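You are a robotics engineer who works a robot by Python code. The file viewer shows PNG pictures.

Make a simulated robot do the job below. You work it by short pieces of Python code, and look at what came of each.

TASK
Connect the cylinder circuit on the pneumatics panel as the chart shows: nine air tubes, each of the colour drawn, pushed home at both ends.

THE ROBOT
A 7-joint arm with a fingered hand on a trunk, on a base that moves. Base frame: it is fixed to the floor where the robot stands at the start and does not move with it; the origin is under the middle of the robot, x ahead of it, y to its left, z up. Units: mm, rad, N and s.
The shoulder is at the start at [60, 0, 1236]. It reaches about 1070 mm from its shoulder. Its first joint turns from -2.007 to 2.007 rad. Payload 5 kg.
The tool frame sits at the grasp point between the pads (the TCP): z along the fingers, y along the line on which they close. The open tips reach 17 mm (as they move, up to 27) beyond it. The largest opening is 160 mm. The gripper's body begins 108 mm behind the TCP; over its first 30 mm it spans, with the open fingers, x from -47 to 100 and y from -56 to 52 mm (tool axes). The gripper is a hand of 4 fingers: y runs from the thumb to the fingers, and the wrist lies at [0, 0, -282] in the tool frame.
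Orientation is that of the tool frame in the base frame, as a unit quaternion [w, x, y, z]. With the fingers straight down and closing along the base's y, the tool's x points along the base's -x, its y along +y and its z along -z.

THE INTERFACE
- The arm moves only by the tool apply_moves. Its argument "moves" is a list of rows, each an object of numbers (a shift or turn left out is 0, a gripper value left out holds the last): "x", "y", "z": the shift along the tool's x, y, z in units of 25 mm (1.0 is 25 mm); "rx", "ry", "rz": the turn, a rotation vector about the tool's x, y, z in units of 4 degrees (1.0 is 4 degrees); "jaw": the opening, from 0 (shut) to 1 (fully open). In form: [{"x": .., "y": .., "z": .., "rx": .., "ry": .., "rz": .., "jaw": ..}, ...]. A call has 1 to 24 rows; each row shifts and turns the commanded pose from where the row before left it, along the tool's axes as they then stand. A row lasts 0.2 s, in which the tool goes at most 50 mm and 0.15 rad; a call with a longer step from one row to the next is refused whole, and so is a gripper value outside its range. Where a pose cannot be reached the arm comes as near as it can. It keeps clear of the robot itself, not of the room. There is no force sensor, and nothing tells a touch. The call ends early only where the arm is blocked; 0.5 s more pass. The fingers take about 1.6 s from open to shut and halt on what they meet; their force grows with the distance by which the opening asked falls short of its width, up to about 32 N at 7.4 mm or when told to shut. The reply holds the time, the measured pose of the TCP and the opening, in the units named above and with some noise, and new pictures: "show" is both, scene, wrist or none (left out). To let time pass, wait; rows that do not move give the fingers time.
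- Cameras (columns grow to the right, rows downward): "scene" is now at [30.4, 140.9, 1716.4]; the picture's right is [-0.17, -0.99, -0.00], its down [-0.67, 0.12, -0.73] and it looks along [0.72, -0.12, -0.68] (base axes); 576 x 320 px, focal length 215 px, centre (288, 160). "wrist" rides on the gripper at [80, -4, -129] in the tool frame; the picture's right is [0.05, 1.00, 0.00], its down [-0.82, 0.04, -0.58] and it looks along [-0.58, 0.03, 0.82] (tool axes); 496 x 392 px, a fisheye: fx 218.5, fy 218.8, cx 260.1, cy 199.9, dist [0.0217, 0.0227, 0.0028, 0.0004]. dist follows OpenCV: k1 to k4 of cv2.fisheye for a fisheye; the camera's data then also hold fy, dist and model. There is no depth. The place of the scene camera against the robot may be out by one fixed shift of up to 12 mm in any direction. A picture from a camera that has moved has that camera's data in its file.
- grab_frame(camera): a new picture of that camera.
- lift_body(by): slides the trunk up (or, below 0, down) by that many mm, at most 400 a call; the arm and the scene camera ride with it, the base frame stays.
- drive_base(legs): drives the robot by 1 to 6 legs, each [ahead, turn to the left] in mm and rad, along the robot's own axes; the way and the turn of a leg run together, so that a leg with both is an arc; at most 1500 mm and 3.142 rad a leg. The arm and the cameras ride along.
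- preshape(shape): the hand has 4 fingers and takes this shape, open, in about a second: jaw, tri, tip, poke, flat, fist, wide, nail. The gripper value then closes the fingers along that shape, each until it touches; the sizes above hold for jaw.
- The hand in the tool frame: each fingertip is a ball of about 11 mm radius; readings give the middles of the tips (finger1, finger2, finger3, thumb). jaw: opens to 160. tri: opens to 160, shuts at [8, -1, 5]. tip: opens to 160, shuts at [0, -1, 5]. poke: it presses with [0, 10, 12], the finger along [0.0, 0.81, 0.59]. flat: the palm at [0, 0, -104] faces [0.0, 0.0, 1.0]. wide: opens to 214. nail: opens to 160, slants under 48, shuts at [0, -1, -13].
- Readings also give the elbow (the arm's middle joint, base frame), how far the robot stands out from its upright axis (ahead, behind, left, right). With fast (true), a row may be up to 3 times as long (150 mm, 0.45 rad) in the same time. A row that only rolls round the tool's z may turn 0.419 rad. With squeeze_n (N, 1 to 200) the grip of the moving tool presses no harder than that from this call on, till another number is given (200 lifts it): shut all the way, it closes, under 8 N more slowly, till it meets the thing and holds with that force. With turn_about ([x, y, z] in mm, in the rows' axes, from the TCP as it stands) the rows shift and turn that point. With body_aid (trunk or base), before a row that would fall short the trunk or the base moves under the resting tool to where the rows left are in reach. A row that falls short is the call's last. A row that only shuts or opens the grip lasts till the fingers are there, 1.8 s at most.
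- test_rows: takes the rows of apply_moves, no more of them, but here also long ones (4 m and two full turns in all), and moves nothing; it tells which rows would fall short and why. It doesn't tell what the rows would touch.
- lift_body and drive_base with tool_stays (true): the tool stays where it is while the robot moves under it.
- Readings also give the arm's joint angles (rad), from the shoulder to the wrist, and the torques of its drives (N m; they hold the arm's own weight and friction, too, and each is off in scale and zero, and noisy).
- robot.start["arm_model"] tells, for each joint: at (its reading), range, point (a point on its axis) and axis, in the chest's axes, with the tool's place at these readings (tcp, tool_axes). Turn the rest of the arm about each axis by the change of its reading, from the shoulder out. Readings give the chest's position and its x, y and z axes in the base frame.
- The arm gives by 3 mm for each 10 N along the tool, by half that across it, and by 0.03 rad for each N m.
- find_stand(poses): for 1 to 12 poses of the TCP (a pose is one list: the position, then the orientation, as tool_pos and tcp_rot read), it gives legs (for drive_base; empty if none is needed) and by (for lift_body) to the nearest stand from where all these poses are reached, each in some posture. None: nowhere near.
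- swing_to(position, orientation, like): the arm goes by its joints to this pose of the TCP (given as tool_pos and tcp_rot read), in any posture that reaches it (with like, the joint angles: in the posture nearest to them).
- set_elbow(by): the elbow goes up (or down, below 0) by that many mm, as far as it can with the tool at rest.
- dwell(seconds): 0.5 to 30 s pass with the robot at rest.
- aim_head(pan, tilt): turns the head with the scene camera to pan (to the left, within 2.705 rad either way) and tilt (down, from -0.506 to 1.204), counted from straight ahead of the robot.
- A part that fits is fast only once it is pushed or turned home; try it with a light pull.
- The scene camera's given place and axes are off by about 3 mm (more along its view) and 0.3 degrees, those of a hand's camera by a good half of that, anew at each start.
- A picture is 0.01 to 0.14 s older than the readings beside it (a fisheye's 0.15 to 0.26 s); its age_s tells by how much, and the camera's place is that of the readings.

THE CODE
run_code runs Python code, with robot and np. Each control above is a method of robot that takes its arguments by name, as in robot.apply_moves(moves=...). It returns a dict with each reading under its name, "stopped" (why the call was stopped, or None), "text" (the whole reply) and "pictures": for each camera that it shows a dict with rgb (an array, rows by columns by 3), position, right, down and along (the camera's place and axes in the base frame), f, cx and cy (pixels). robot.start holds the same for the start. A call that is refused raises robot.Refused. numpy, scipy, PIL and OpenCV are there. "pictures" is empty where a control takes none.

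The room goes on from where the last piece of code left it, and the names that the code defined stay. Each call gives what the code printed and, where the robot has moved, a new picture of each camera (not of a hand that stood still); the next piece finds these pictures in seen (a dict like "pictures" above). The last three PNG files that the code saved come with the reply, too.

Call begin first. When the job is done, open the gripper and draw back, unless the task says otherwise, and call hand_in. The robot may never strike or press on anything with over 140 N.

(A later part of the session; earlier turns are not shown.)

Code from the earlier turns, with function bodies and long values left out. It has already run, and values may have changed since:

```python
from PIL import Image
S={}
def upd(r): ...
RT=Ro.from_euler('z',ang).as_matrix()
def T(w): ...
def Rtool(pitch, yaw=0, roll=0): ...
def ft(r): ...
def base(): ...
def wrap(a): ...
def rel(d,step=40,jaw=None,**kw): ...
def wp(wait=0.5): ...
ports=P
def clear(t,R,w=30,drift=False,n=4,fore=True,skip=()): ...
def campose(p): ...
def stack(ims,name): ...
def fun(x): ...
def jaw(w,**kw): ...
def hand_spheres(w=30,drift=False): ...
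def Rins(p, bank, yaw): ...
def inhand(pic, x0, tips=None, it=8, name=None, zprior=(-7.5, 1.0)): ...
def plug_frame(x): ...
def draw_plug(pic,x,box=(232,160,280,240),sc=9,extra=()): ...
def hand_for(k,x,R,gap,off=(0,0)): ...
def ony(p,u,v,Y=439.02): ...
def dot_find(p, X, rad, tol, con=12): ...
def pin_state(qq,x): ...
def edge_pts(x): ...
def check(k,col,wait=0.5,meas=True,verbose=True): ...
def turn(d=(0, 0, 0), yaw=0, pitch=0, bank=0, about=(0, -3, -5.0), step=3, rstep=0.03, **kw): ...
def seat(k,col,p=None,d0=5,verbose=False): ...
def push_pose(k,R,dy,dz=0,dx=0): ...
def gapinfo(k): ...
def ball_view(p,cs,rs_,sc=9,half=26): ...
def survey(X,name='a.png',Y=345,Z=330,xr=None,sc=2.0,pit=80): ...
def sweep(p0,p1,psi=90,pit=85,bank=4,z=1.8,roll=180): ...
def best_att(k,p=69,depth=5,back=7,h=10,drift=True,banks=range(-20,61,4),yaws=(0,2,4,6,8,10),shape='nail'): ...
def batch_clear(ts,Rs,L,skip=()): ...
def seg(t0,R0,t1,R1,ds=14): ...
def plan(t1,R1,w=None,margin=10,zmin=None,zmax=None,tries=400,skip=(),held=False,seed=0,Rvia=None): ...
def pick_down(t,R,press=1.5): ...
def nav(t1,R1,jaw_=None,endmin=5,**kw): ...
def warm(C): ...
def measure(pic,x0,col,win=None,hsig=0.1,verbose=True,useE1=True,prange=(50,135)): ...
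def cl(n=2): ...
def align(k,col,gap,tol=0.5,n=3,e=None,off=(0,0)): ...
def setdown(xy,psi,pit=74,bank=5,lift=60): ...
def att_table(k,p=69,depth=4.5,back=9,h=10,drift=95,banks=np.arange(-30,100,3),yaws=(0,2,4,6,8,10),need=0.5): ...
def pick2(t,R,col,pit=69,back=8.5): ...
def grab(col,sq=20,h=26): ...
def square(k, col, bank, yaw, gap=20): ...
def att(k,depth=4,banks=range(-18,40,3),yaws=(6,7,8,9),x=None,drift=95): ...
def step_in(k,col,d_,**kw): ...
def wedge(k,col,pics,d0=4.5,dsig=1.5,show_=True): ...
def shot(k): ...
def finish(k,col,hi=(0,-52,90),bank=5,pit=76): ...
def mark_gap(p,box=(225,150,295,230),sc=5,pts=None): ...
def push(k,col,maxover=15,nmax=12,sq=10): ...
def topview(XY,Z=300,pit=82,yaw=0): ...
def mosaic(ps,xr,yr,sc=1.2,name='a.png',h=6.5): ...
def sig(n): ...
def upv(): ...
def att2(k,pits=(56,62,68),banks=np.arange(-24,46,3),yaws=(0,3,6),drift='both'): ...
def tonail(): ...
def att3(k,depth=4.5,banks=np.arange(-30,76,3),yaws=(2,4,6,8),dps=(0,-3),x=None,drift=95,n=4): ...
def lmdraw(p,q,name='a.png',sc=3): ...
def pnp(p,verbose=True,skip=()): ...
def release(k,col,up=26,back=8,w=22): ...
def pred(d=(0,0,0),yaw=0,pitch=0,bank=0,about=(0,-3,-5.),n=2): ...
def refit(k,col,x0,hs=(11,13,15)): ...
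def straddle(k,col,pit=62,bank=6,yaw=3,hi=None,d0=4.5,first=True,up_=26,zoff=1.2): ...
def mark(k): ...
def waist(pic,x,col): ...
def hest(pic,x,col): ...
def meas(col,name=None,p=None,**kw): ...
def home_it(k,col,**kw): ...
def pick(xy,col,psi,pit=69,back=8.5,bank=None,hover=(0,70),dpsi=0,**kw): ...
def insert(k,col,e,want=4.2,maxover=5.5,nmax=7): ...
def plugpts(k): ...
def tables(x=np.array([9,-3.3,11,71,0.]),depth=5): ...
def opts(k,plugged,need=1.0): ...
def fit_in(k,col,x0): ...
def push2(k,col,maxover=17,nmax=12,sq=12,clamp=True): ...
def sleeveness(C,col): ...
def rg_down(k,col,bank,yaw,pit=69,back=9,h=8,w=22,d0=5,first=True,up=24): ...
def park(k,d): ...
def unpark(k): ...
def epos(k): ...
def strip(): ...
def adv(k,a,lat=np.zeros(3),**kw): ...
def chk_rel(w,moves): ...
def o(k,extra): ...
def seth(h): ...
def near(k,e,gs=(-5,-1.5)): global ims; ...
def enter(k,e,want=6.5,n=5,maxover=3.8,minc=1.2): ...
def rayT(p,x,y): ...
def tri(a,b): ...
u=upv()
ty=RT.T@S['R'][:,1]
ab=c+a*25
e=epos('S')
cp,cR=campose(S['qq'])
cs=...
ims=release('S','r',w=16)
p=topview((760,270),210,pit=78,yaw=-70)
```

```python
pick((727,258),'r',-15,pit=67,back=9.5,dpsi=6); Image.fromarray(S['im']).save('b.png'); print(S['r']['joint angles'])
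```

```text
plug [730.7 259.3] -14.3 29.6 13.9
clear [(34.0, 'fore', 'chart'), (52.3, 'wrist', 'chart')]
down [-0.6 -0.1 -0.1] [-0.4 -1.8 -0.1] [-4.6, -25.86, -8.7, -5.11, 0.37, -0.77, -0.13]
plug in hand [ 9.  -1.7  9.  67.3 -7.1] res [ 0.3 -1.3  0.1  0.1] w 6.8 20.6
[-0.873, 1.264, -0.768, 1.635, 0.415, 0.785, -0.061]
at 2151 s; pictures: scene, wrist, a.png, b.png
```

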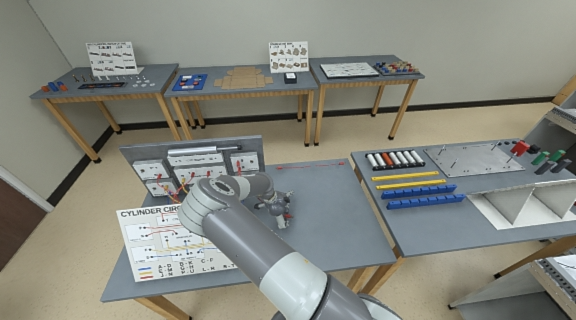

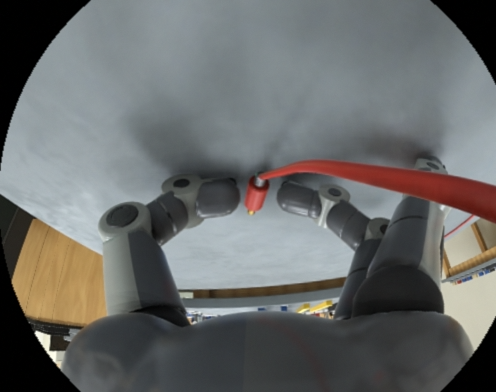

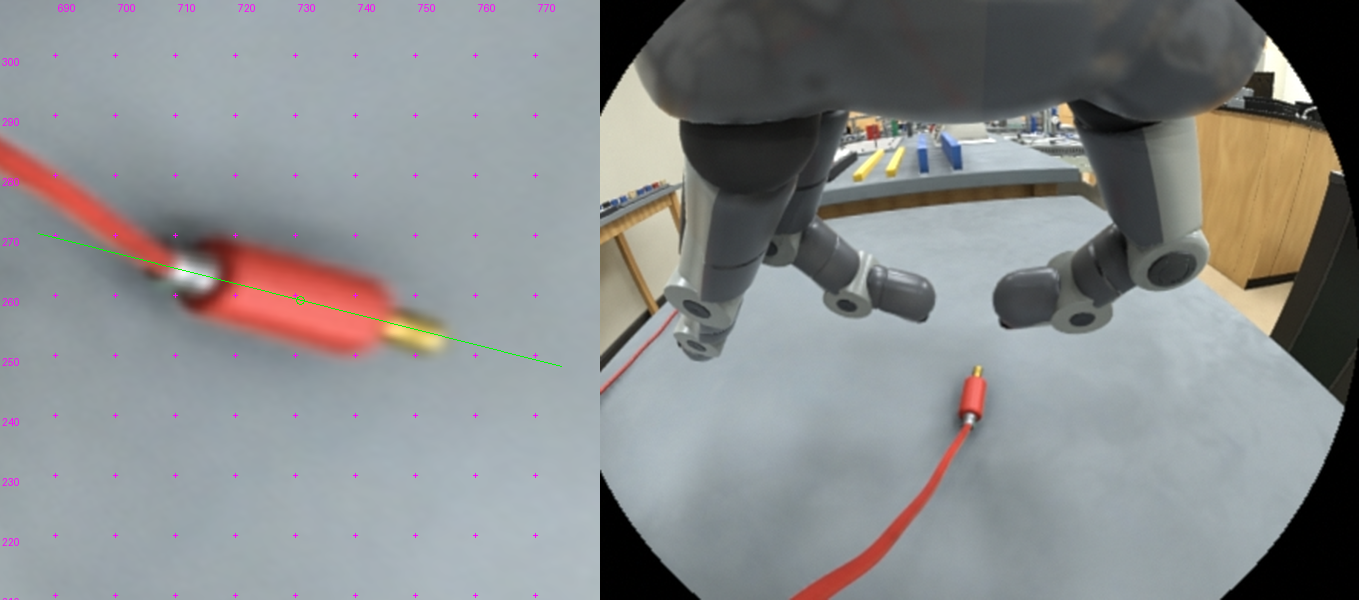

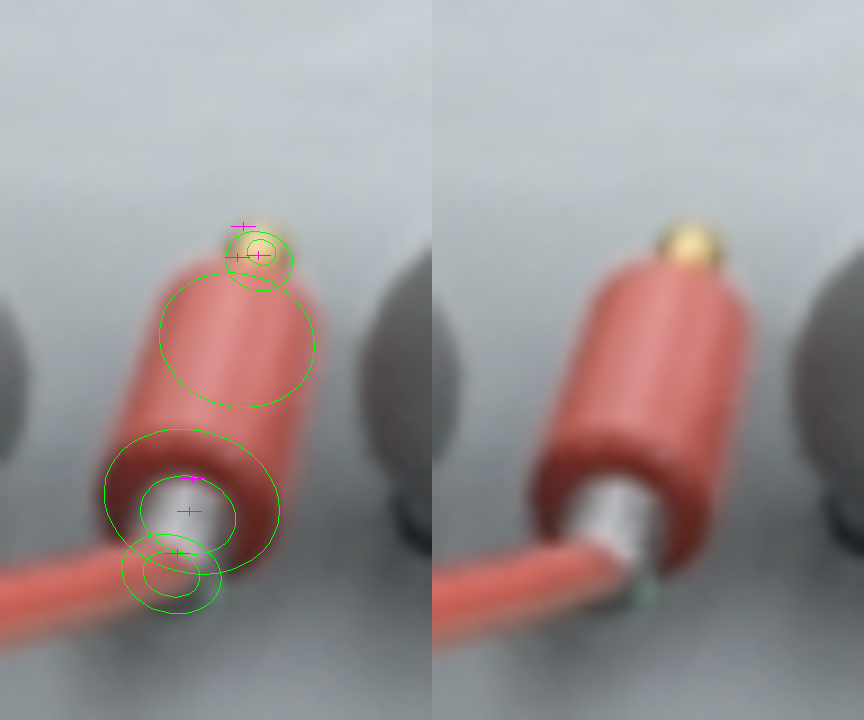

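```python
im=grab('r',sq=24,h=28); S['x']=np.array([9.5,-3,10,68,0.]); im=meas('r',prange=(58,82)); Image.fromarray(im).save('b.png')
nav([715,265,120],Rtool(68,-65,180),step=12,rstep=0.08,held=True); p1=wp()
nav([665,315,260],Rtool(68,-20,180),step=15,rstep=0.08,held=True); p2=wp()
Image.fromarray(np.hstack([p1['rgb'][::-1,::-1],p2['rgb'][::-1,::-1]])).resize((1488,588)).save('a.png'); print(ft(S['r']),S['r']['joint angles'])
```

```text
(2152.3, 8.4, [[30, 117, -8], [0, 12, -12], [-30, 115, -7], [0, -18, -15]])
(2154.6, 5.9, [[29, 110, -4], [0, 12, -12], [-30, 111, -4], [0, -18, -14]])
(2156.4, 4.5, [[30, 95, 4], [0, 12, -11], [-30, 95, 6], [0, -18, -14]])
plug in hand [ 8.5 -3.3 10.  67.5 -1.3] res [ 0.2 -0.5 -0.2  0.3] w 6.2 21.6
waist 8.0 h 9.4 width 4.5
plug in hand [ 7.7 -3.3  9.4 67.1 -1.4] res [ 0.2 -0.8 -0.1  0.1] w 6.4 21.5
(2162.7, 3.6, [[30, 94, 5], [0, 12, -11], [-30, 93, 6], [1, -17, -14]]) [-0.796, 0.546, -0.606, 1.869, -0.024, 0.586, -1.136]
at 2163 s; pictures: scene, wrist, b.png, a.png
```

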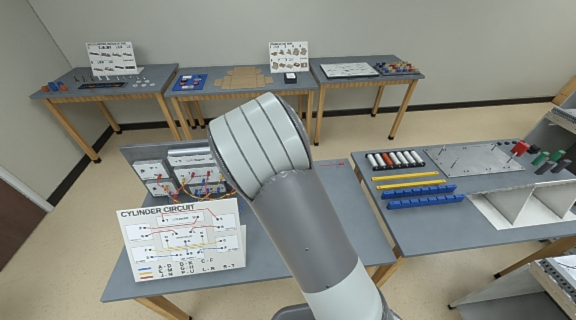

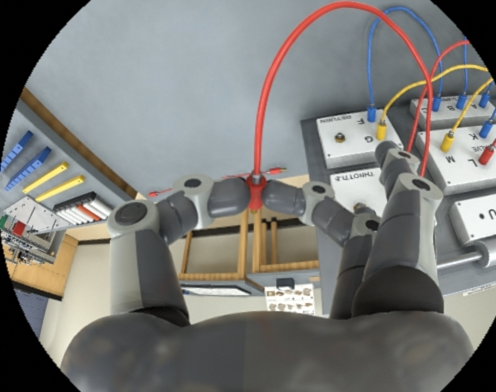

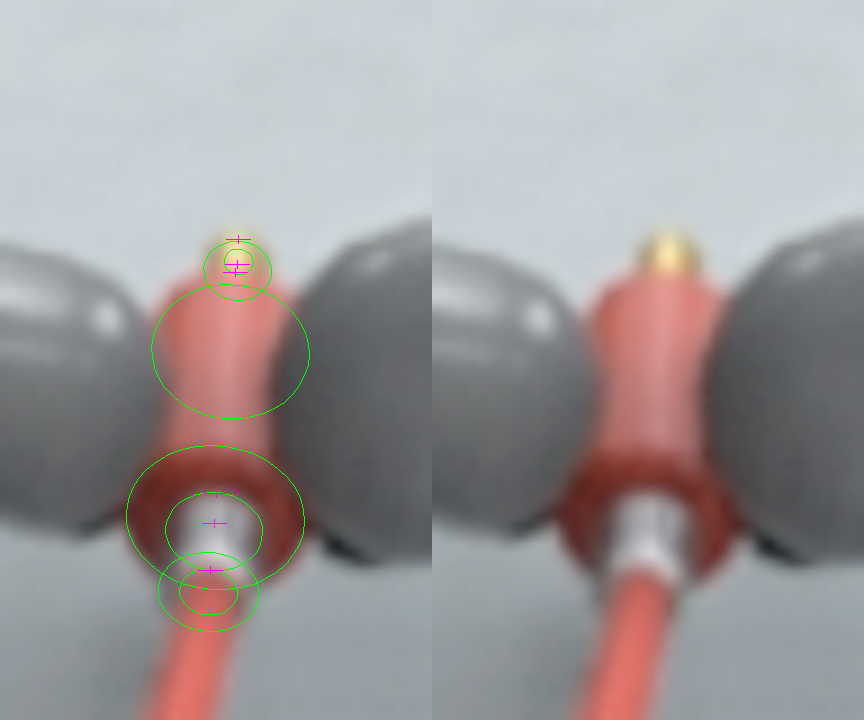

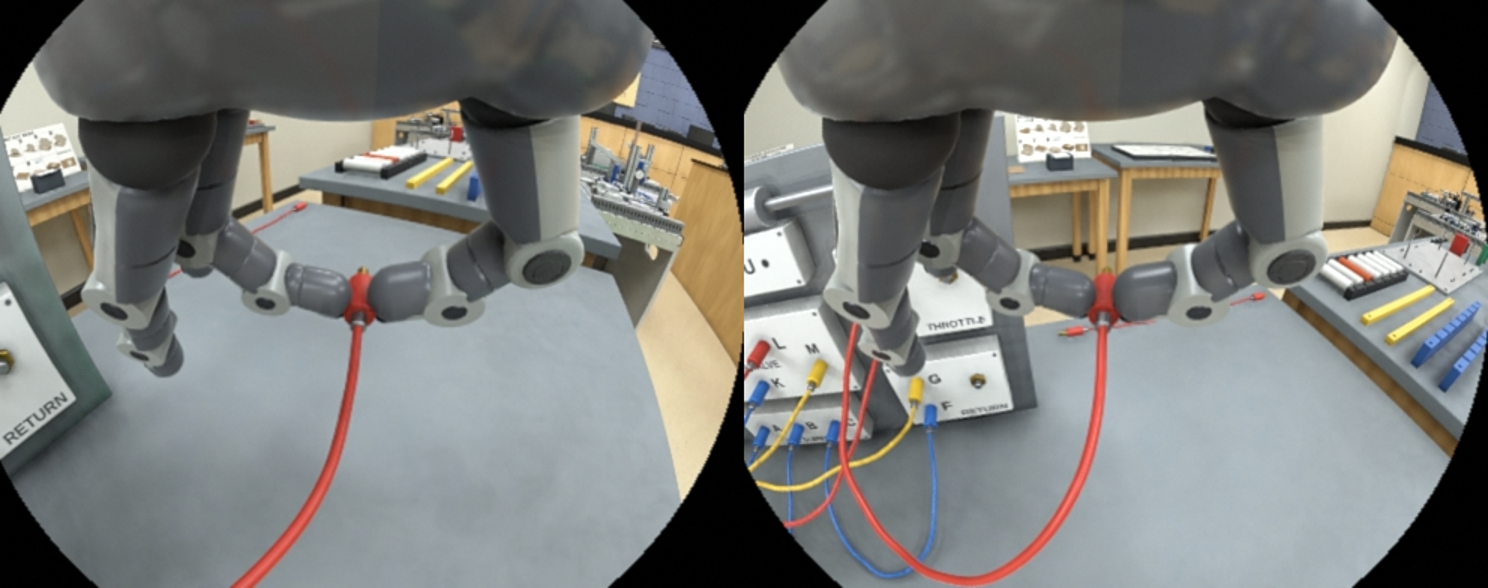

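```python
nav([630,355,305],Rins(68,0,0),step=12,rstep=0.08,held=True)
nav([480,368,315],Rins(68,5,0),step=12,held=True); p1=wp()
nav([290,372,285],Rins(68,35,1),step=12,rstep=0.06,held=True); p2=wp()
Image.fromarray(np.hstack([p1['rgb'][::-1,::-1],p2['rgb'][::-1,::-1]])).resize((1488,588)).save('a.png'); print(ft(S['r']),S['r']['joint angles'])
im=meas('r',prange=(58,88)); Image.fromarray(im).save('b.png')
att3('T',depth=8,banks=np.arange(6,72,3),yaws=(0,2),dps=(0,),n=12)
```

```text
(2172.2, 3.4, [[30, 95, 4], [0, 12, -11], [-31, 95, 5], [0, -17, -13]]) [-0.499, 0.785, 0.094, 1.384, 0.466, 0.412, -1.475]
waist 7.4 h 10.7 width 3.4
plug in hand [ 7.4 -3.5 10.7 69.1 -0.1] res [ 0.3 -2.9  0.2 -0. ] w 6.4 21.6
T dp 0 yaw 0 [(69, 10.8), (66, 10.3), (63, 9.8), (60, 9.5), (9, 9.4), (12, 9.4), (15, 9.4), (18, 9.4), (42, 9.4), (33, 9.4), (36, 9.4), (39, 9.4)] [(10.8, 'f3', 'back'), (13.7, 'thtip', 'cyl')]
T dp 0 yaw 2 [(69, 13.2), (66, 12.8), (63, 12.4), (60, 12.2), (57, 12.0), (15, 12.0), (21, 12.0), (12, 12.0), (42, 12.0), (45, 12.0), (36, 12.0), (18, 12.0)] [(13.2, 'th', 'cyl'), (13.3, 'thtip', 'cyl')]
at 2173 s; pictures: scene, wrist, a.png, b.png
```

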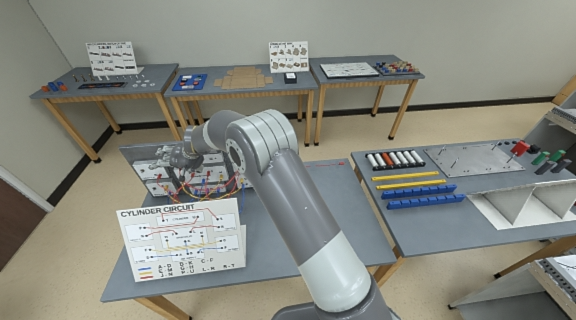

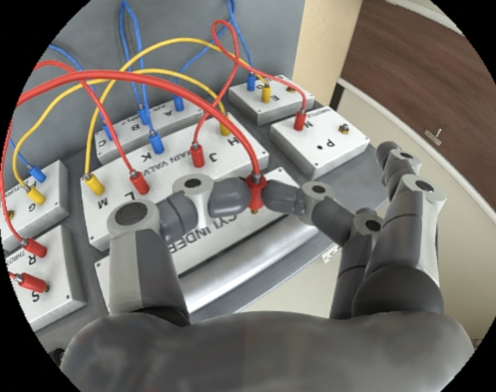

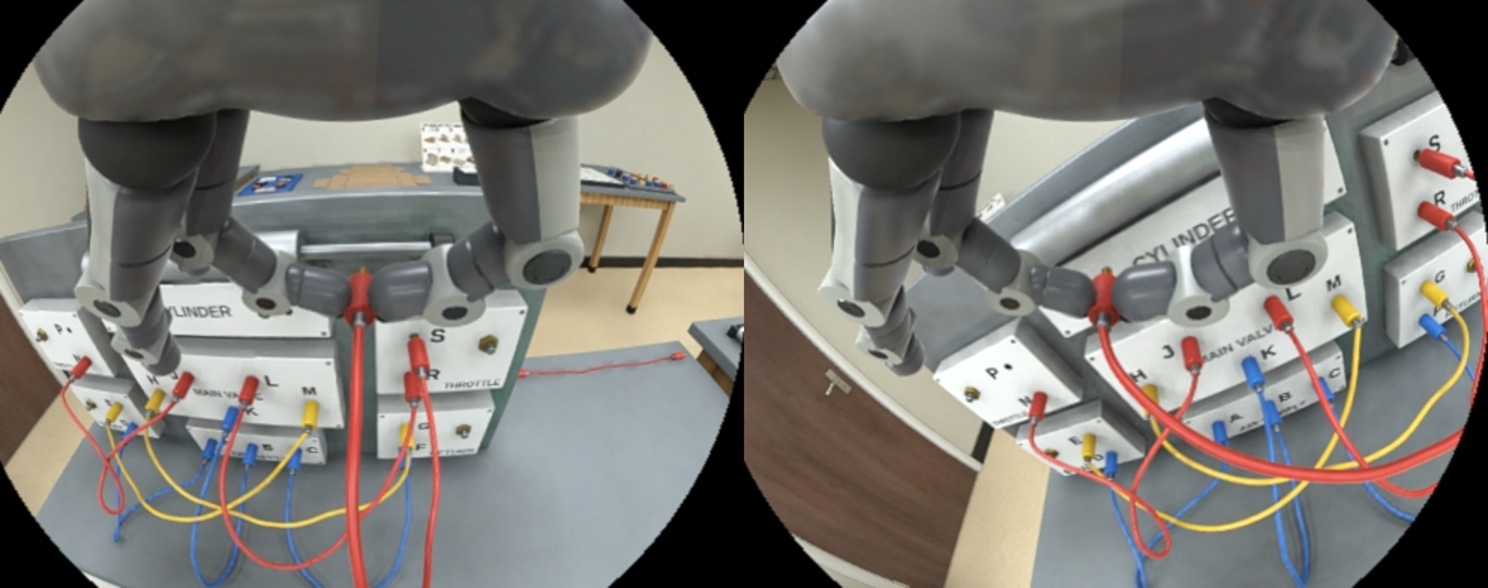

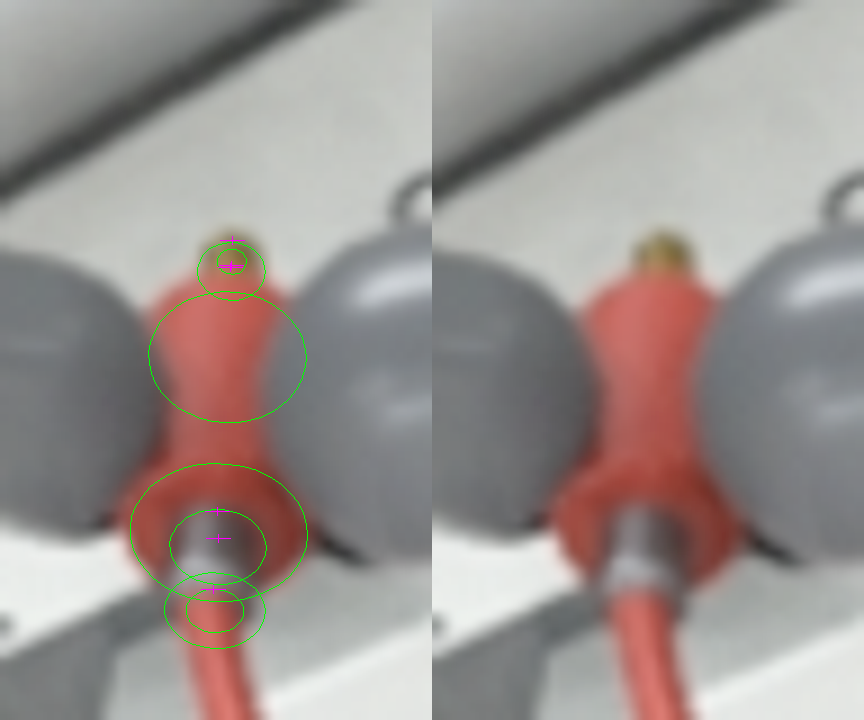

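```python
seth(11.7); e,ax=square('T','r',20,1+S['x'][4],gap=26); e,ax=align('T','r',16,e=e); im0=S['im'][:,:432]; print(hest(S['pic'],S['x'],'r'),S['r']['joint angles'],S['nlm'],S['bias'])
for d in(16,22,24): print(d,pred([0,d,0],n=3))
e=near('T',e); stack([im0]+ims,'a.png')
```

```text
tip-port [  0.34 -23.69   0.06] axis yaw,up [-0.   0.6] (3.4, [[30, 95, 4], [0, 12, -11], [-31, 95, 5], [0, -17, -13]]) [-4.86, -34.73, -1.83, -13.09, 0.62, -1.2, -0.13]
  tip-port [  0.18 -16.24  -0.61] axis yaw,up [-0.6  0.6] (3.4, [[30, 95, 4], [0, 12, -11], [-31, 95, 5], [0, -17, -13]]) [-4.87, -34.78, -2.72, -12.69, 0.57, -1.12, -0.1]
  tip-port [ -0.35 -16.19   0.63] axis yaw,up [-0.6  0.8] (3.4, [[30, 95, 4], [0, 12, -11], [-31, 95, 5], [0, -17, -13]]) [-4.75, -34.97, -2.49, -12.85, 0.72, -1.11, -0.09]
  tip-port [  0.36 -16.18   0.34] axis yaw,up [-0.6  1. ] (3.4, [[30, 95, 4], [0, 12, -11], [-31, 95, 5], [0, -17, -13]]) [-4.75, -34.99, -3.08, -13.87, 0.74, -1.06, -0.11]
x [ 8.8 -2.9 11.7 69.9 -1.1] [(33.7, 'f3', 'thrL'), (36.8, 'f3', 'back')]
waist 7.6 h 10.5 width 3.4
10.506666666666664 [-0.78, 1.019, -0.267, 0.932, 0.134, 0.836, -1.229] 10 [-0.251  0.067 -0.806]
16 [(20.8, 'f3', 'back'), (22.6, 'th', 'cyl'), (23.3, 'thtip', 'cyl')]
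22 [(14.8, 'f3', 'back'), (16.6, 'th', 'cyl'), (17.3, 'thtip', 'cyl')]
24 [(12.8, 'f3', 'back'), (14.6, 'th', 'cyl'), (15.3, 'thtip', 'cyl')]
[-0.4 -5.  -0.1]
[ 0.3 -1.  -0.1]
at 2182 s; pictures: scene, wrist, a.png
```

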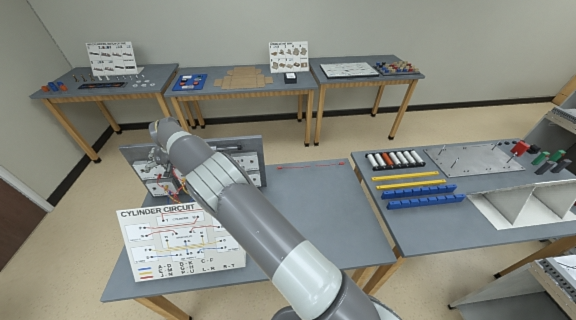

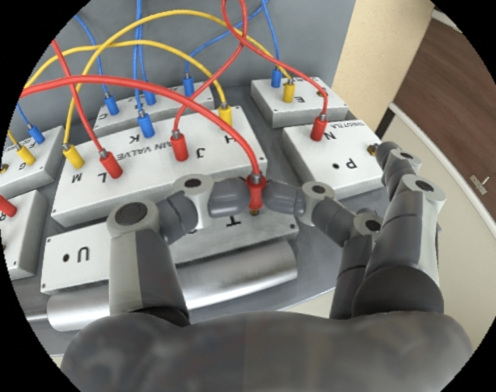

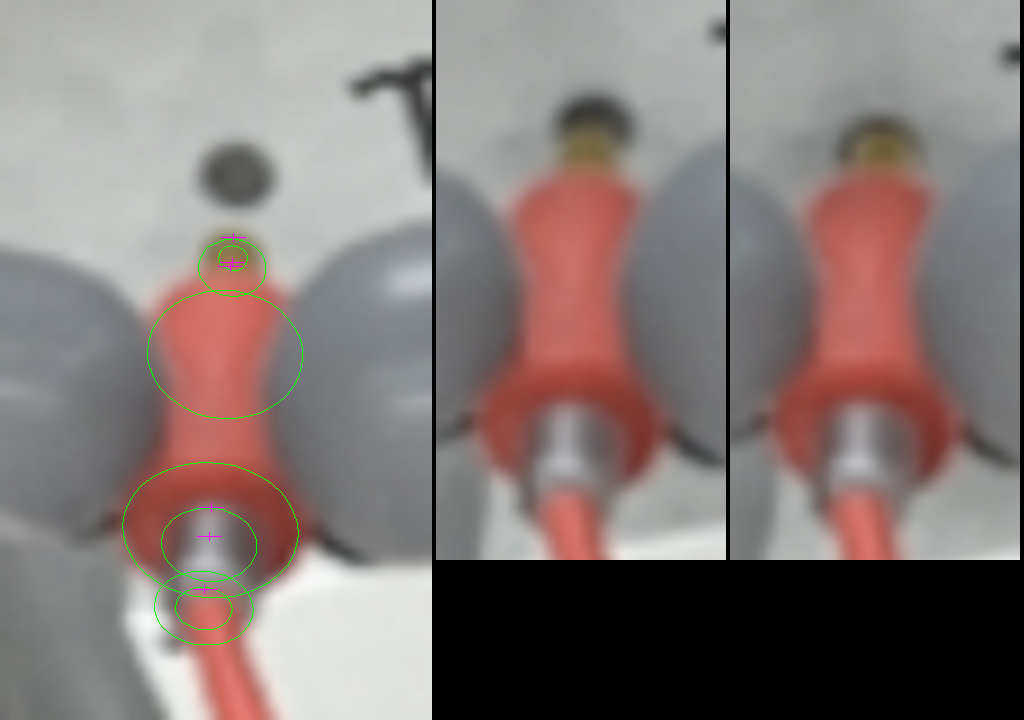

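```python
u=upv(); ims=[]; e=adv('T',1.7,0.8*(0.5*u-e)*[1,0,1])
for i in range(5):
    e=adv('T',1.8,0.4*(0.3*u-e)*[1,0,1])
    if S['over']>3.8 or e[1]>7 or (e[1]<2.2 and S['over']>1.8): break
stack(ims,'a.png')
```

```text
[0.2 0.  0.6] ov 0.7 j6 0.1 w 3.4 (20.5, 'f3', 'back')
[-0.2  1.6  0.4] ov 0.9 j6 -0.2 w 3.4 (19.0, 'f3', 'back')
[0.  3.5 0.2] ov 0.8 j6 -0.4 w 3.4 (17.1, 'f3', 'back')
[ 0.1  4.4 -0. ] ov 1.7 j6 -0.9 w 3.1 (16.1, 'f3', 'back')
[ 0.   7.  -0.1] ov 0.9 j6 -0.9 w 3.1 (13.5, 'f3', 'back')
[-0.1  8.  -0. ] ov 1.7 j6 -1.3 w 3.0 (12.3, 'f3', 'back')
at 2189 s; pictures: scene, wrist, a.png
```

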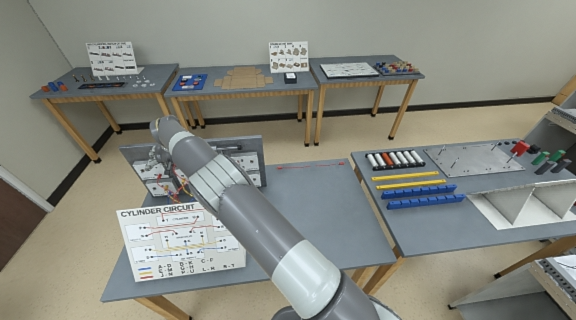

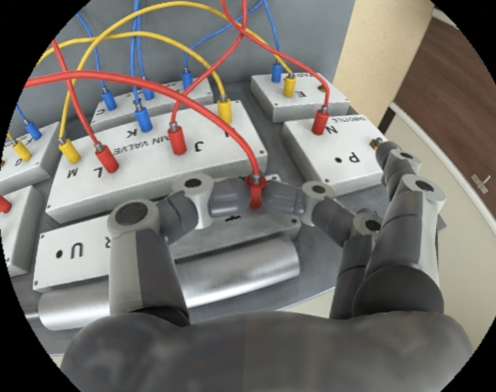

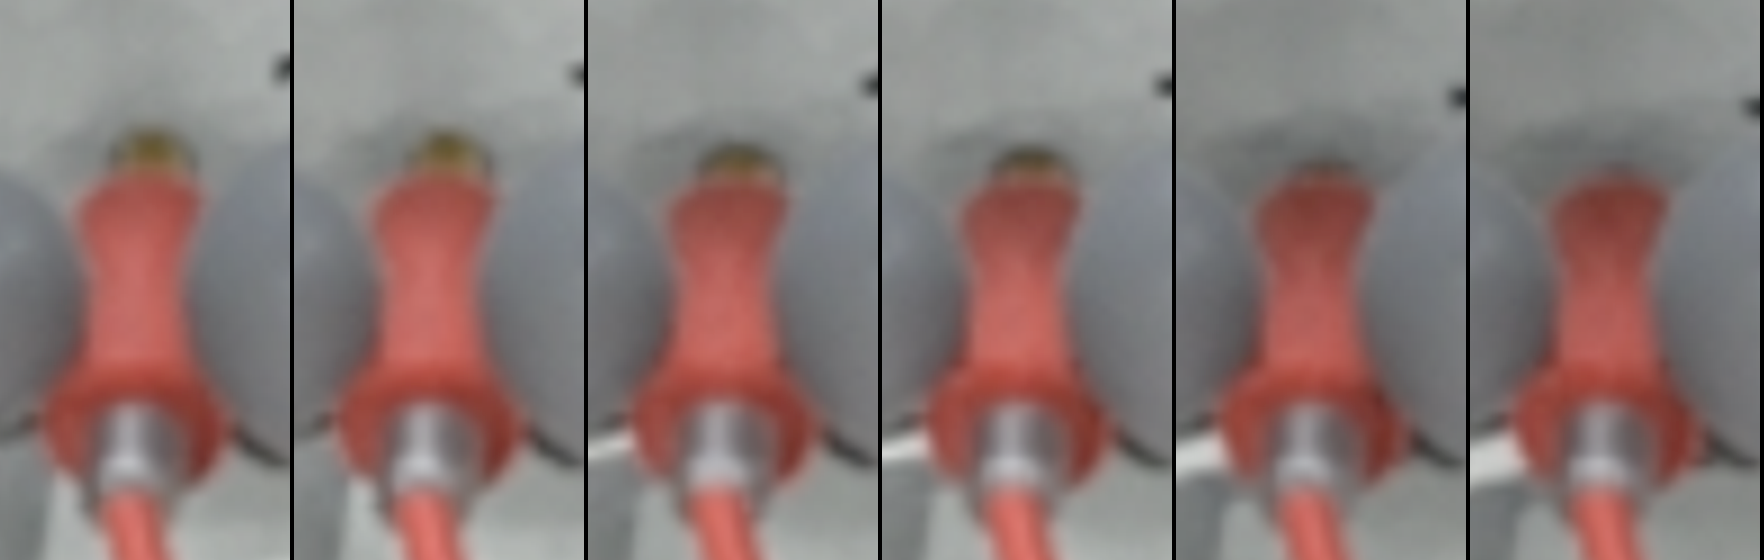

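```python
S['over']=1.0; ims=release('T','r',w=17); turn(upv()*22+[0,-15,0],step=8); park('T',8)
nav([500,375,330],Rins(70,0,5),step=20); jaw(22)
R=Rins(64,-10,9); u=RT.T@R@np.array([-np.cos(np.radians(68)),0,-np.sin(np.radians(68))]); x=np.array([9.5,-2,8,68,0.])
nav(hand_for('S',x,R,-7)+u*45+[0,-15,0],R,step=15,rstep=0.08); unpark('S')
s=shot('S'); z,m=wedge('S','r',[s],d0=7,dsig=3); stack(ims+S['wim'],'a.png'); print(S['r']['joint angles'])
for pit in(60,64):
  for yw in(8,10):
    x=np.array([9.5,-2,8,pit+4,0.])
    for b in(-13,-11,-9):
        R=Rins(pit,b,yw); t=hand_for('S',x,R,-7,off=(0.55*z[1],0.55*z[2])); print(pit,yw,b,[clear(t,R,w,dr,n=1)[0][::2] for w,dr in((22,False),(7,110),(7,102),(7,95))])
```

```text
wedge T d,dx,dz [ 8.3  0.5 -1.4] misfit 0.04
wedge S d,dx,dz [ 7.1 -0.7 -2.8] misfit 0.1
[-0.803, 0.761, -0.475, 1.445, -0.162, 0.744, -1.45]
60 8 -13 [(10.0, 'thrR'), (6.1, 'main'), (2.0, 'main'), (-1.5, 'main')]
60 8 -11 [(10.0, 'thrR'), (7.0, 'cyl'), (4.2, 'main'), (0.6, 'main')]
60 8 -9 [(10.0, 'thrR'), (5.0, 'cyl'), (3.6, 'cyl'), (2.3, 'cyl')]
60 10 -13 [(8.0, 'thrR'), (9.3, 'thrR'), (5.2, 'main'), (1.5, 'main')]
60 10 -11 [(8.0, 'thrR'), (9.3, 'thrR'), (7.0, 'main'), (3.2, 'main')]
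60 10 -9 [(8.0, 'thrR'), (8.4, 'cyl'), (6.4, 'cyl'), (5.4, 'cyl')]
64 8 -13 [(9.8, 'thrR'), (4.7, 'main'), (0.8, 'main'), (-2.4, 'main')]
64 8 -11 [(9.8, 'thrR'), (6.7, 'main'), (2.6, 'main'), (-0.9, 'main')]
64 8 -9 [(9.8, 'thrR'), (5.7, 'cyl'), (4.1, 'cyl'), (1.3, 'main')]
64 10 -13 [(7.8, 'thrR'), (8.2, 'main'), (4.2, 'main'), (0.8, 'main')]
64 10 -11 [(7.8, 'thrR'), (9.1, 'thrR'), (5.7, 'main'), (2.0, 'main')]
64 10 -9 [(7.8, 'thrR'), (8.9, 'cyl'), (7.5, 'cyl'), (3.8, 'main')]
at 2200 s; pictures: scene, wrist, a.png
```

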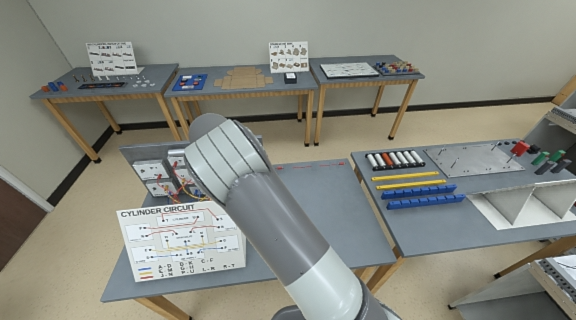

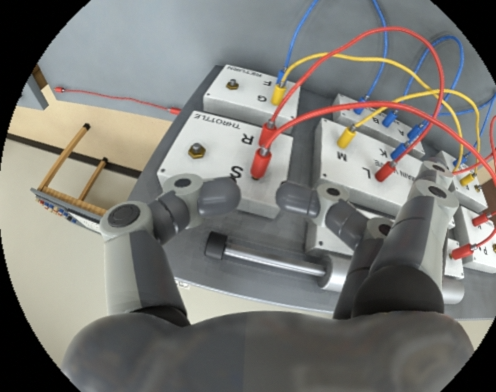

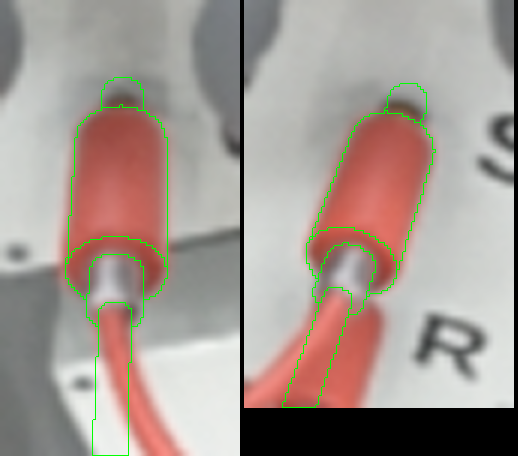

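```python
ims=rg_down('S','r',-9,8.5,pit=63,back=9,h=7.8,d0=7.1); stack(ims,'a.png')
```

```text
wedge S d,dx,dz [ 7.7 -0.6 -3.6] misfit 0.09
move [  2.4   4.4 -13.2] [(8.4, 'th', 'thrR'), (10.7, 'f3', 'cyl')]
move [  1.   -0.4 -10.4] [(8.1, 'th', 'thrR'), (10.1, 'f3', 'cyl')]
err [-0.5  0.7 -0.1] [(7.3, 'th', 'thrR'), (9.5, 'f3', 'cyl')]
plug in hand [ 7.7 -1.1  7.8 67.7 -9.4] res [ 0.   0.1 -0.6  0.4] w 6.0 20.9
at 2204 s; pictures: scene, wrist, a.png
```

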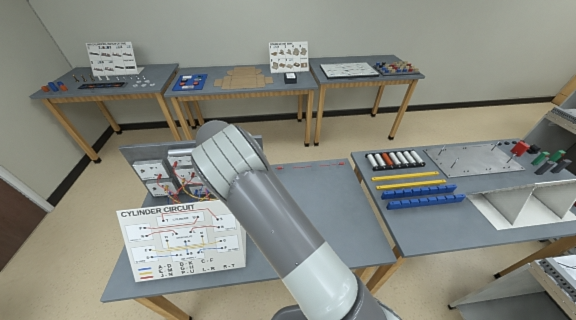

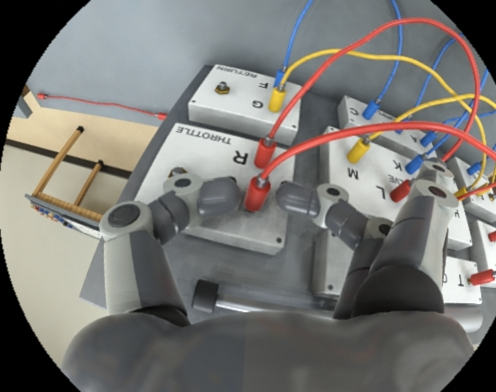

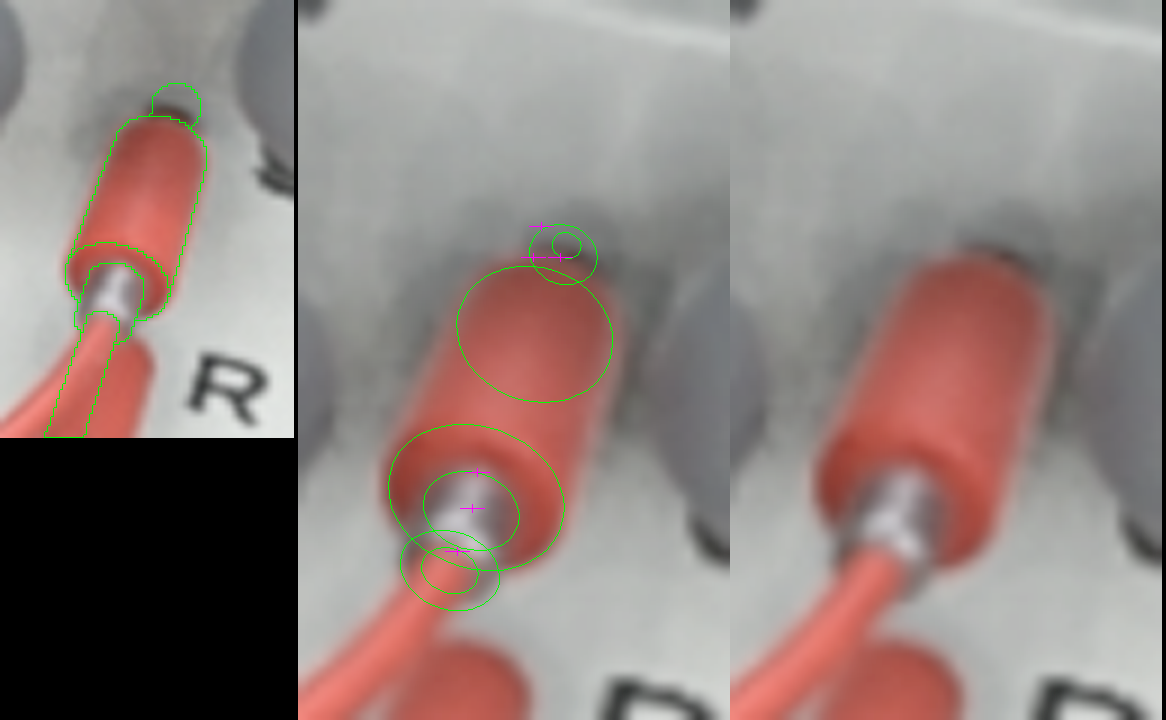

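```python
ty=RT.T@S['R'][:,1]; ty[1]=0; rel(ty*1.6,step=2)
j0=np.array(S['r']['joint torques']); jaw(0,squeeze_n=5); S['drift']=True; jaw(0,squeeze_n=15); robot.dwell(seconds=0.6); shot('S'); print(ft(S['r']),np.round(np.array(S['r']['joint torques'])-j0,1),cl())
im0=refit('S','r',S['x'],hs=(9,))
ims=[im0[:,432:]]
for d in (3,5,9):
    turn(np.array([0.02,-1,-0.06])*d,step=2); shot('S'); print(ft(S['r']),np.round(np.array(S['r']['joint torques'])-j0,1)); ims.append(refit('S','r',S['x'],hs=(9,))[:,432:])
stack(ims,'a.png')
```

```text
(2208.1, 6.6, [[30, 96, 4], [0, 12, -14], [-30, 96, 4], [-1, -18, -13]]) [-1.2 -1.5  1.7 -0.6  0.5 -0.6 -0.1] [(1.8, 'f3', 'cyl'), (2.6, 'f3', 'main')]
9 [ 9.7 -2.7  9.  68.5 -4. ] tip [-2.4  8.9 -0.6] at face [-1.5  0.  -1.3] [5.3 4.5]
[-6.38, -30.59, -3.88, -12.09, 0.45, -1.51, -0.2] 6.6 [(1.8, 'f3', 'cyl'), (2.6, 'f3', 'main')]
(2209.3, 5.8, [[30, 96, 4], [0, 12, -14], [-31, 96, 5], [-1, -18, -13]]) [-1.2 -1.1  1.9  0.3  0.5  0.7 -0.1]
9 [ 9.9 -2.7  9.  68.3 -3.7] tip [-2.4  7.8 -0.7] at face [-1.6  0.  -1.3] [5.7 4.3]
[-6.41, -30.21, -3.65, -11.17, 0.46, -0.22, -0.16] 5.8 [(3.3, 'f3', 'cyl'), (3.9, 'f3', 'main')]
(2211.3, 5.4, [[30, 96, 5], [0, 12, -12], [-30, 95, 5], [0, -17, -15]]) [ 0.  -0.7  0.9  0.3  0.3 -0.   0. ]
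9 [ 8.8 -2.4  9.  72.4 -5.4] tip [-2.2  1.1  1.6] at face [-2.1  0.   1.4] [4.6 8.5]
[-5.18, -29.77, -4.65, -11.14, 0.3, -0.97, -0.08] 5.4 [(7.7, 'f3', 'main'), (9.1, 'f3', 'cyl')]
(2213.1, 5.4, [[30, 96, 5], [0, 12, -12], [-30, 95, 5], [0, -17, -15]]) [ 1.1  0.3  0.3 -0.3  0.2 -0.   0.1]
9 [ 8.9 -2.4  9.  73.3 -4.7] tip [-2.5 -7.9  1.4] at face [-3.3  0.   2.7] [5.5 9.4]
[-4.08, -28.84, -5.31, -11.82, 0.2, -0.98, -0.01] 5.4 [(15.7, 'f3', 'main'), (17.4, 'f3', 'cyl')]
at 2213 s; pictures: scene, wrist, a.png
```

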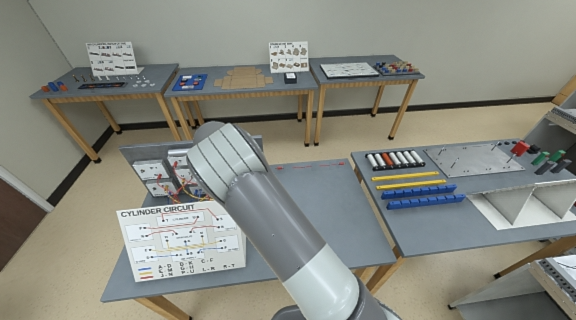

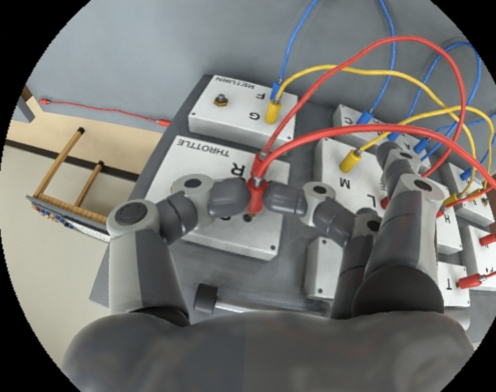

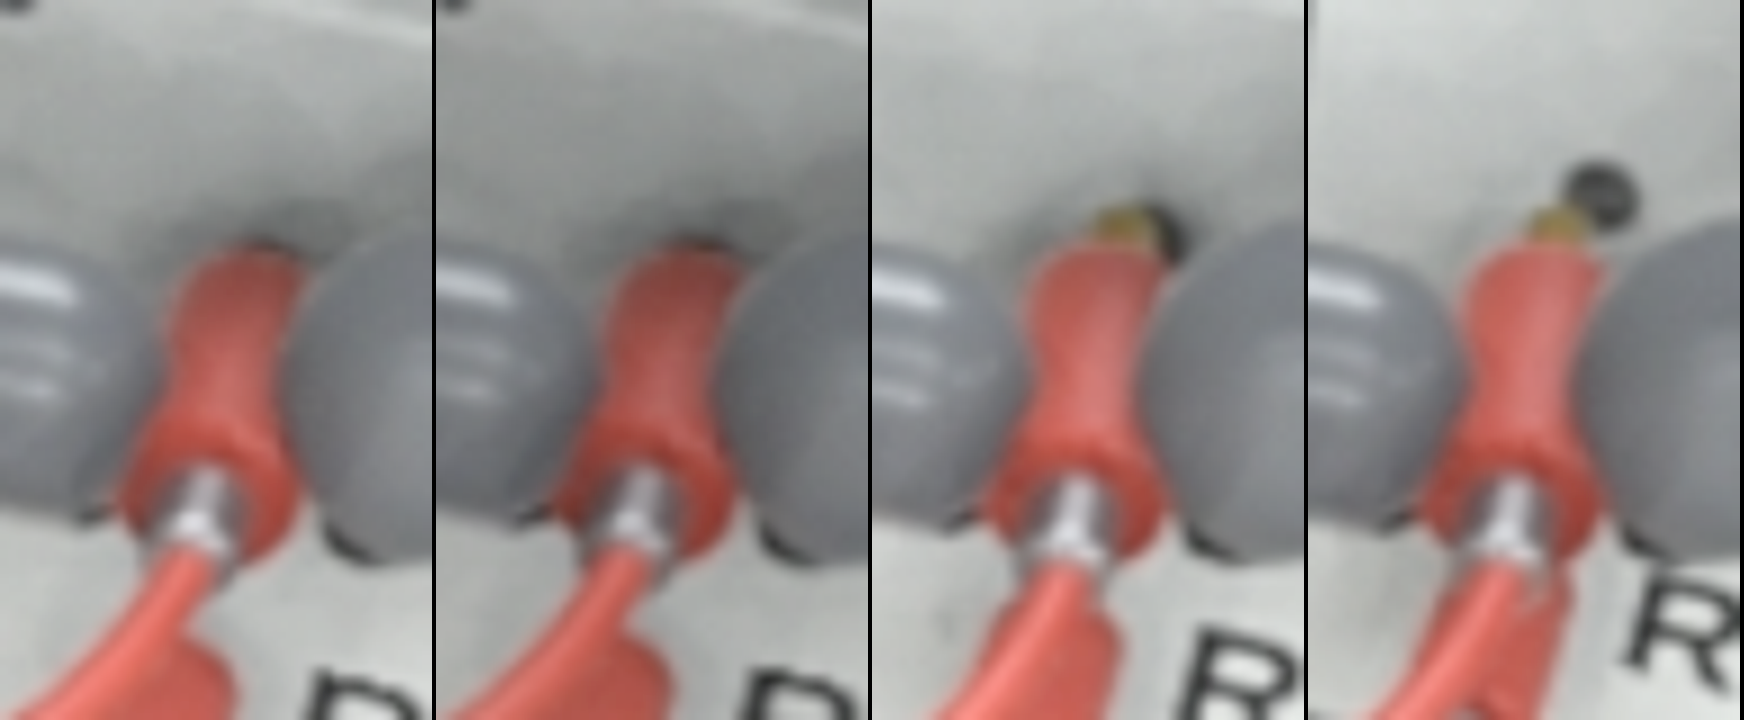

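```python
jaw(0,squeeze_n=24); turn([0,-18,12],step=6); S['x']=np.array([8.9,-2.4,9,72.3,-4.]); im=meas('r',prange=(60,82)); Image.fromarray(im).save('a.png'); print(ft(S['r']))
x=np.array([9,-3,11,73,0.]); L_,N_=hand_spheres(5,95); Lo,No=hand_spheres(16,False)
tube=np.array([ports['T']+[0,-y,-0.1*(y-30)] for y in np.arange(42,100,6)])
for yw in(1,4,8):
  out=[]
  for b in(-12,-6,0,12,21,27,33,39,51,63,69,75):
    R=Rins(73,b,yw); t=hand_for('P',x,R,-6.5); c1=clear(t,R,5,95,n=1,fore=False)[0]; c2=clear(t,R,16,False,n=1,fore=False)[0]
    P_=L_[:,:3]@(RT.T@R).T+t; dt=(np.linalg.norm(P_[:,None]-tube[None],axis=2)-L_[:,3:4]-2).min(0)
    print(yw,b,c1,c2,'tube',np.round(dt[[0,2,4,6,9]]))
```

```text
waist 7.8 h 8.7 width 4.2
plug in hand [ 8.  -2.3  8.7 69.9 -4.8] res [ 0.4 -2.6 -0.4  0.5] w 7.8 20.8
(2215.7, 4.2, [[30, 96, 5], [0, 14, -12], [-30, 95, 5], [0, -17, -15]])
1 -12 (-6.9, 'f3', 'thrL') (10.1, 'f2', 'k2') tube [35. 39. 44. 51. 64.]
1 -6 (-7.5, 'f3', 'thrL') (12.5, 'f2', 'k2') tube [29. 32. 37. 44. 58.]
1 0 (-7.9, 'f3', 'thrL') (15.7, 'f2', 'k2') tube [21. 24. 30. 38. 53.]
1 12 (-5.7, 'f3', 'thrL') (2.2, 'th', 'plugT') tube [ 7. 11. 19. 29. 45.]
1 21 (0.1, 'th', 'ferT') (-1.9, 'th', 'ferT') tube [ 2.  7. 15. 26. 42.]
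1 27 (1.9, 'th', 'ferT') (0.5, 'th', 'ferT') tube [ 2.  4. 12. 22. 38.]
1 33 (-1.9, 'th', 'ferT') (-3.1, 'th', 'ferT') tube [-2.  1.  9. 19. 32.]
1 39 (-1.1, 'th', 'ferT') (-1.4, 'th', 'ferT') tube [-2. -3.  4. 14. 22.]
1 51 (-3.4, 'th', 'ferT') (-3.3, 'th', 'ferT') tube [-4. -9. -3.  2.  4.]
1 63 (0.8, 'th', 'ferT') (0.8, 'th', 'ferT') tube [-1. -7. -4. -6. -5.]
1 69 (2.5, 'palm', 'plugT') (2.5, 'palm', 'plugT') tube [ 5.  1.  0. -3. -2.]
1 75 (-0.3, 'palm', 'plugT') (-0.3, 'palm', 'plugT') tube [ 2. -3. -4. -9. -8.]
4 -12 (-4.6, 'f3', 'thrL') (13.1, 'f2', 'k2') tube [34. 38. 44. 52. 65.]
4 -6 (-4.6, 'f3', 'thrL') (15.2, 'f2', 'k2') tube [27. 31. 38. 46. 60.]
4 0 (-5.2, 'f3', 'thrL') (13.2, 'th', 'plugT') tube [19. 24. 31. 40. 55.]
4 12 (-5.5, 'f3', 'thrL') (-1.4, 'th', 'plugT') tube [ 5. 11. 20. 31. 47.]
4 21 (-3.0, 'th', 'plugT') (-4.7, 'th', 'plugT') tube [ 1.  8. 17. 27. 43.]
4 27 (-1.4, 'th', 'ferT') (-3.0, 'th', 'ferT') tube [-1.  3. 12. 23. 40.]
4 33 (-4.9, 'th', 'ferT') (-6.0, 'th', 'ferT') tube [-4.  1. 10. 20. 30.]
4 39 (-3.8, 'th', 'ferT') (-4.5, 'th', 'ferT') tube [-6. -4.  4. 15. 20.]
4 51 (-4.4, 'th', 'ferT') (-4.1, 'th', 'ferT') tube [ -6. -11.  -3.   0.   3.]
4 63 (1.3, 'th', 'ferT') (1.3, 'th', 'ferT') tube [ 0. -4. -0. -4. -3.]
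4 69 (1.7, 'palm', 'plugT') (1.7, 'palm', 'plugT') tube [ 4. -1. -1. -6. -5.]
4 75 (-0.4, 'palm', 'plugT') (-0.4, 'palm', 'plugT') tube [ 2. -3. -4. -9. -9.]
8 -12 (-0.7, 'f3', 'thrL') (13.8, 'thtip', 'thrL') tube [33. 38. 45. 53. 67.]
8 -6 (0.0, 'f3', 'thrL') (13.7, 'th', 'cyl') tube [26. 32. 39. 48. 62.]
8 0 (0.2, 'f3', 'thrL') (10.4, 'th', 'plugT') tube [18. 24. 32. 42. 58.]
8 12 (-2.9, 'th', 'plugT') (-5.3, 'th', 'plugT') tube [ 4. 12. 23. 34. 51.]
8 21 (-6.4, 'th', 'plugT') (-8.0, 'th', 'plugT') tube [ 2.  9. 18. 29. 45.]
8 27 (-5.6, 'th', 'plugT') (-7.1, 'th', 'plugT') tube [-3.  4. 14. 25. 37.]
8 33 (-7.8, 'th', 'ferT') (-8.7, 'th', 'ferT') tube [-5.  2. 11. 21. 27.]
8 39 (-8.8, 'th', 'ferT') (-9.5, 'th', 'ferT') tube [-10.  -5.   6.  14.  17.]
8 51 (-5.8, 'th', 'ferT') (-5.8, 'th', 'ferT') tube [ -9. -12.  -2.  -2.   3.]
8 63 (2.6, 'th', 'ferT') (2.6, 'th', 'ferT') tube [ 3.  0.  3. -3. -1.]
8 69 (0.9, 'palm', 'plugT') (0.9, 'palm', 'plugT') tube [ 3. -2. -3. -8. -7.]
8 75 (-0.2, 'palm', 'plugT') (-0.2, 'palm', 'plugT') tube [ 2. -2. -4. -8. -8.]
at 2216 s; pictures: scene, wrist, a.png
```

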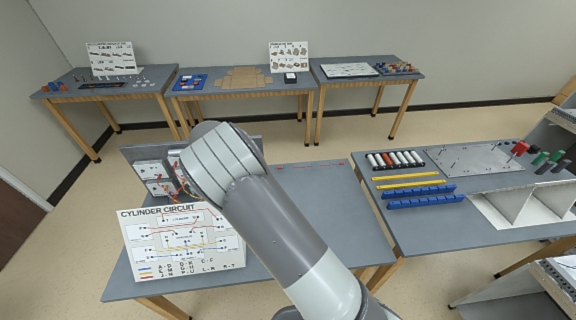

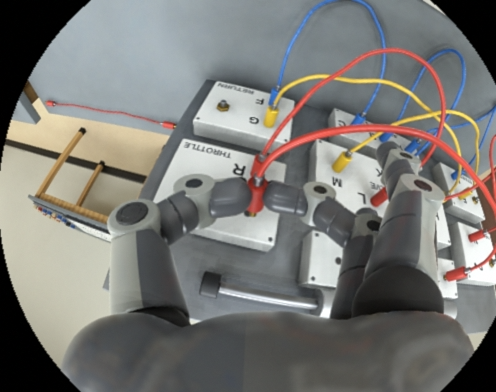

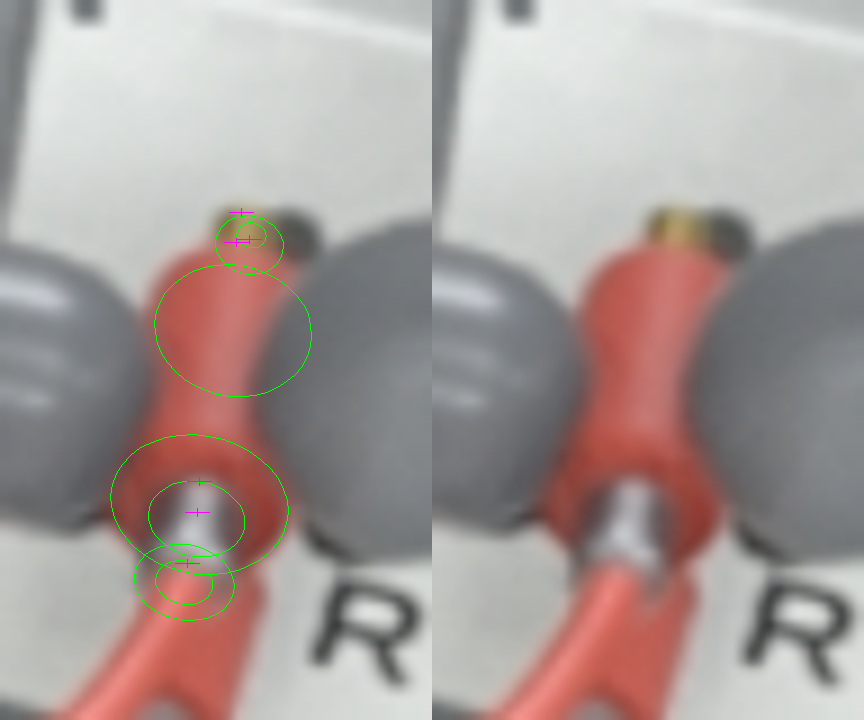

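```python
nav([500,360,300],Rins(69,0,4),step=12,rstep=0.06,held=True); nav([390,350,335],Rins(69,5,4),step=12,held=True)
x_,y_,h_=base(); X,Y=630,-245; d=np.hypot(X-x_,Y-y_); a=np.arctan2(Y-y_,X-x_); p0=T(S['p'])
for leg in([0,float(wrap(a-h_))],[float(d),0],[0,float(wrap(np.pi/2-a))]):
    r=upd(robot.drive_base(legs=[leg],tool_stays=True)); print(r['stopped'],np.round(base(),2),np.round(T(S['p'])-p0,1),S['r']['joint angles'],S['r']['width'])
    if r['stopped']: break
p=wp()
```

```text
go err [-2.388 -1.045 -2.2  ] 0.005
go err [3.034 0.015 0.2  ] 0.008
None [ 800.4  -336.42    2.66] [-5.8 -4.   0.6] [0.192, 0.735, -0.592, 1.325, 0.173, 0.953, -1.611] 4.2
None [ 630.04 -243.26    2.66] [-5.5 -4.1  0.3] [0.243, 0.353, -0.618, 1.906, 0.201, 0.675, -1.78] 3.8
None [ 629.16 -249.12    1.58] [-3.2 -1.6 -1.4] [-0.641, 0.279, -0.225, 1.939, -0.145, 0.628, -1.361] 4.0
at 2243 s; pictures: scene, wrist
```

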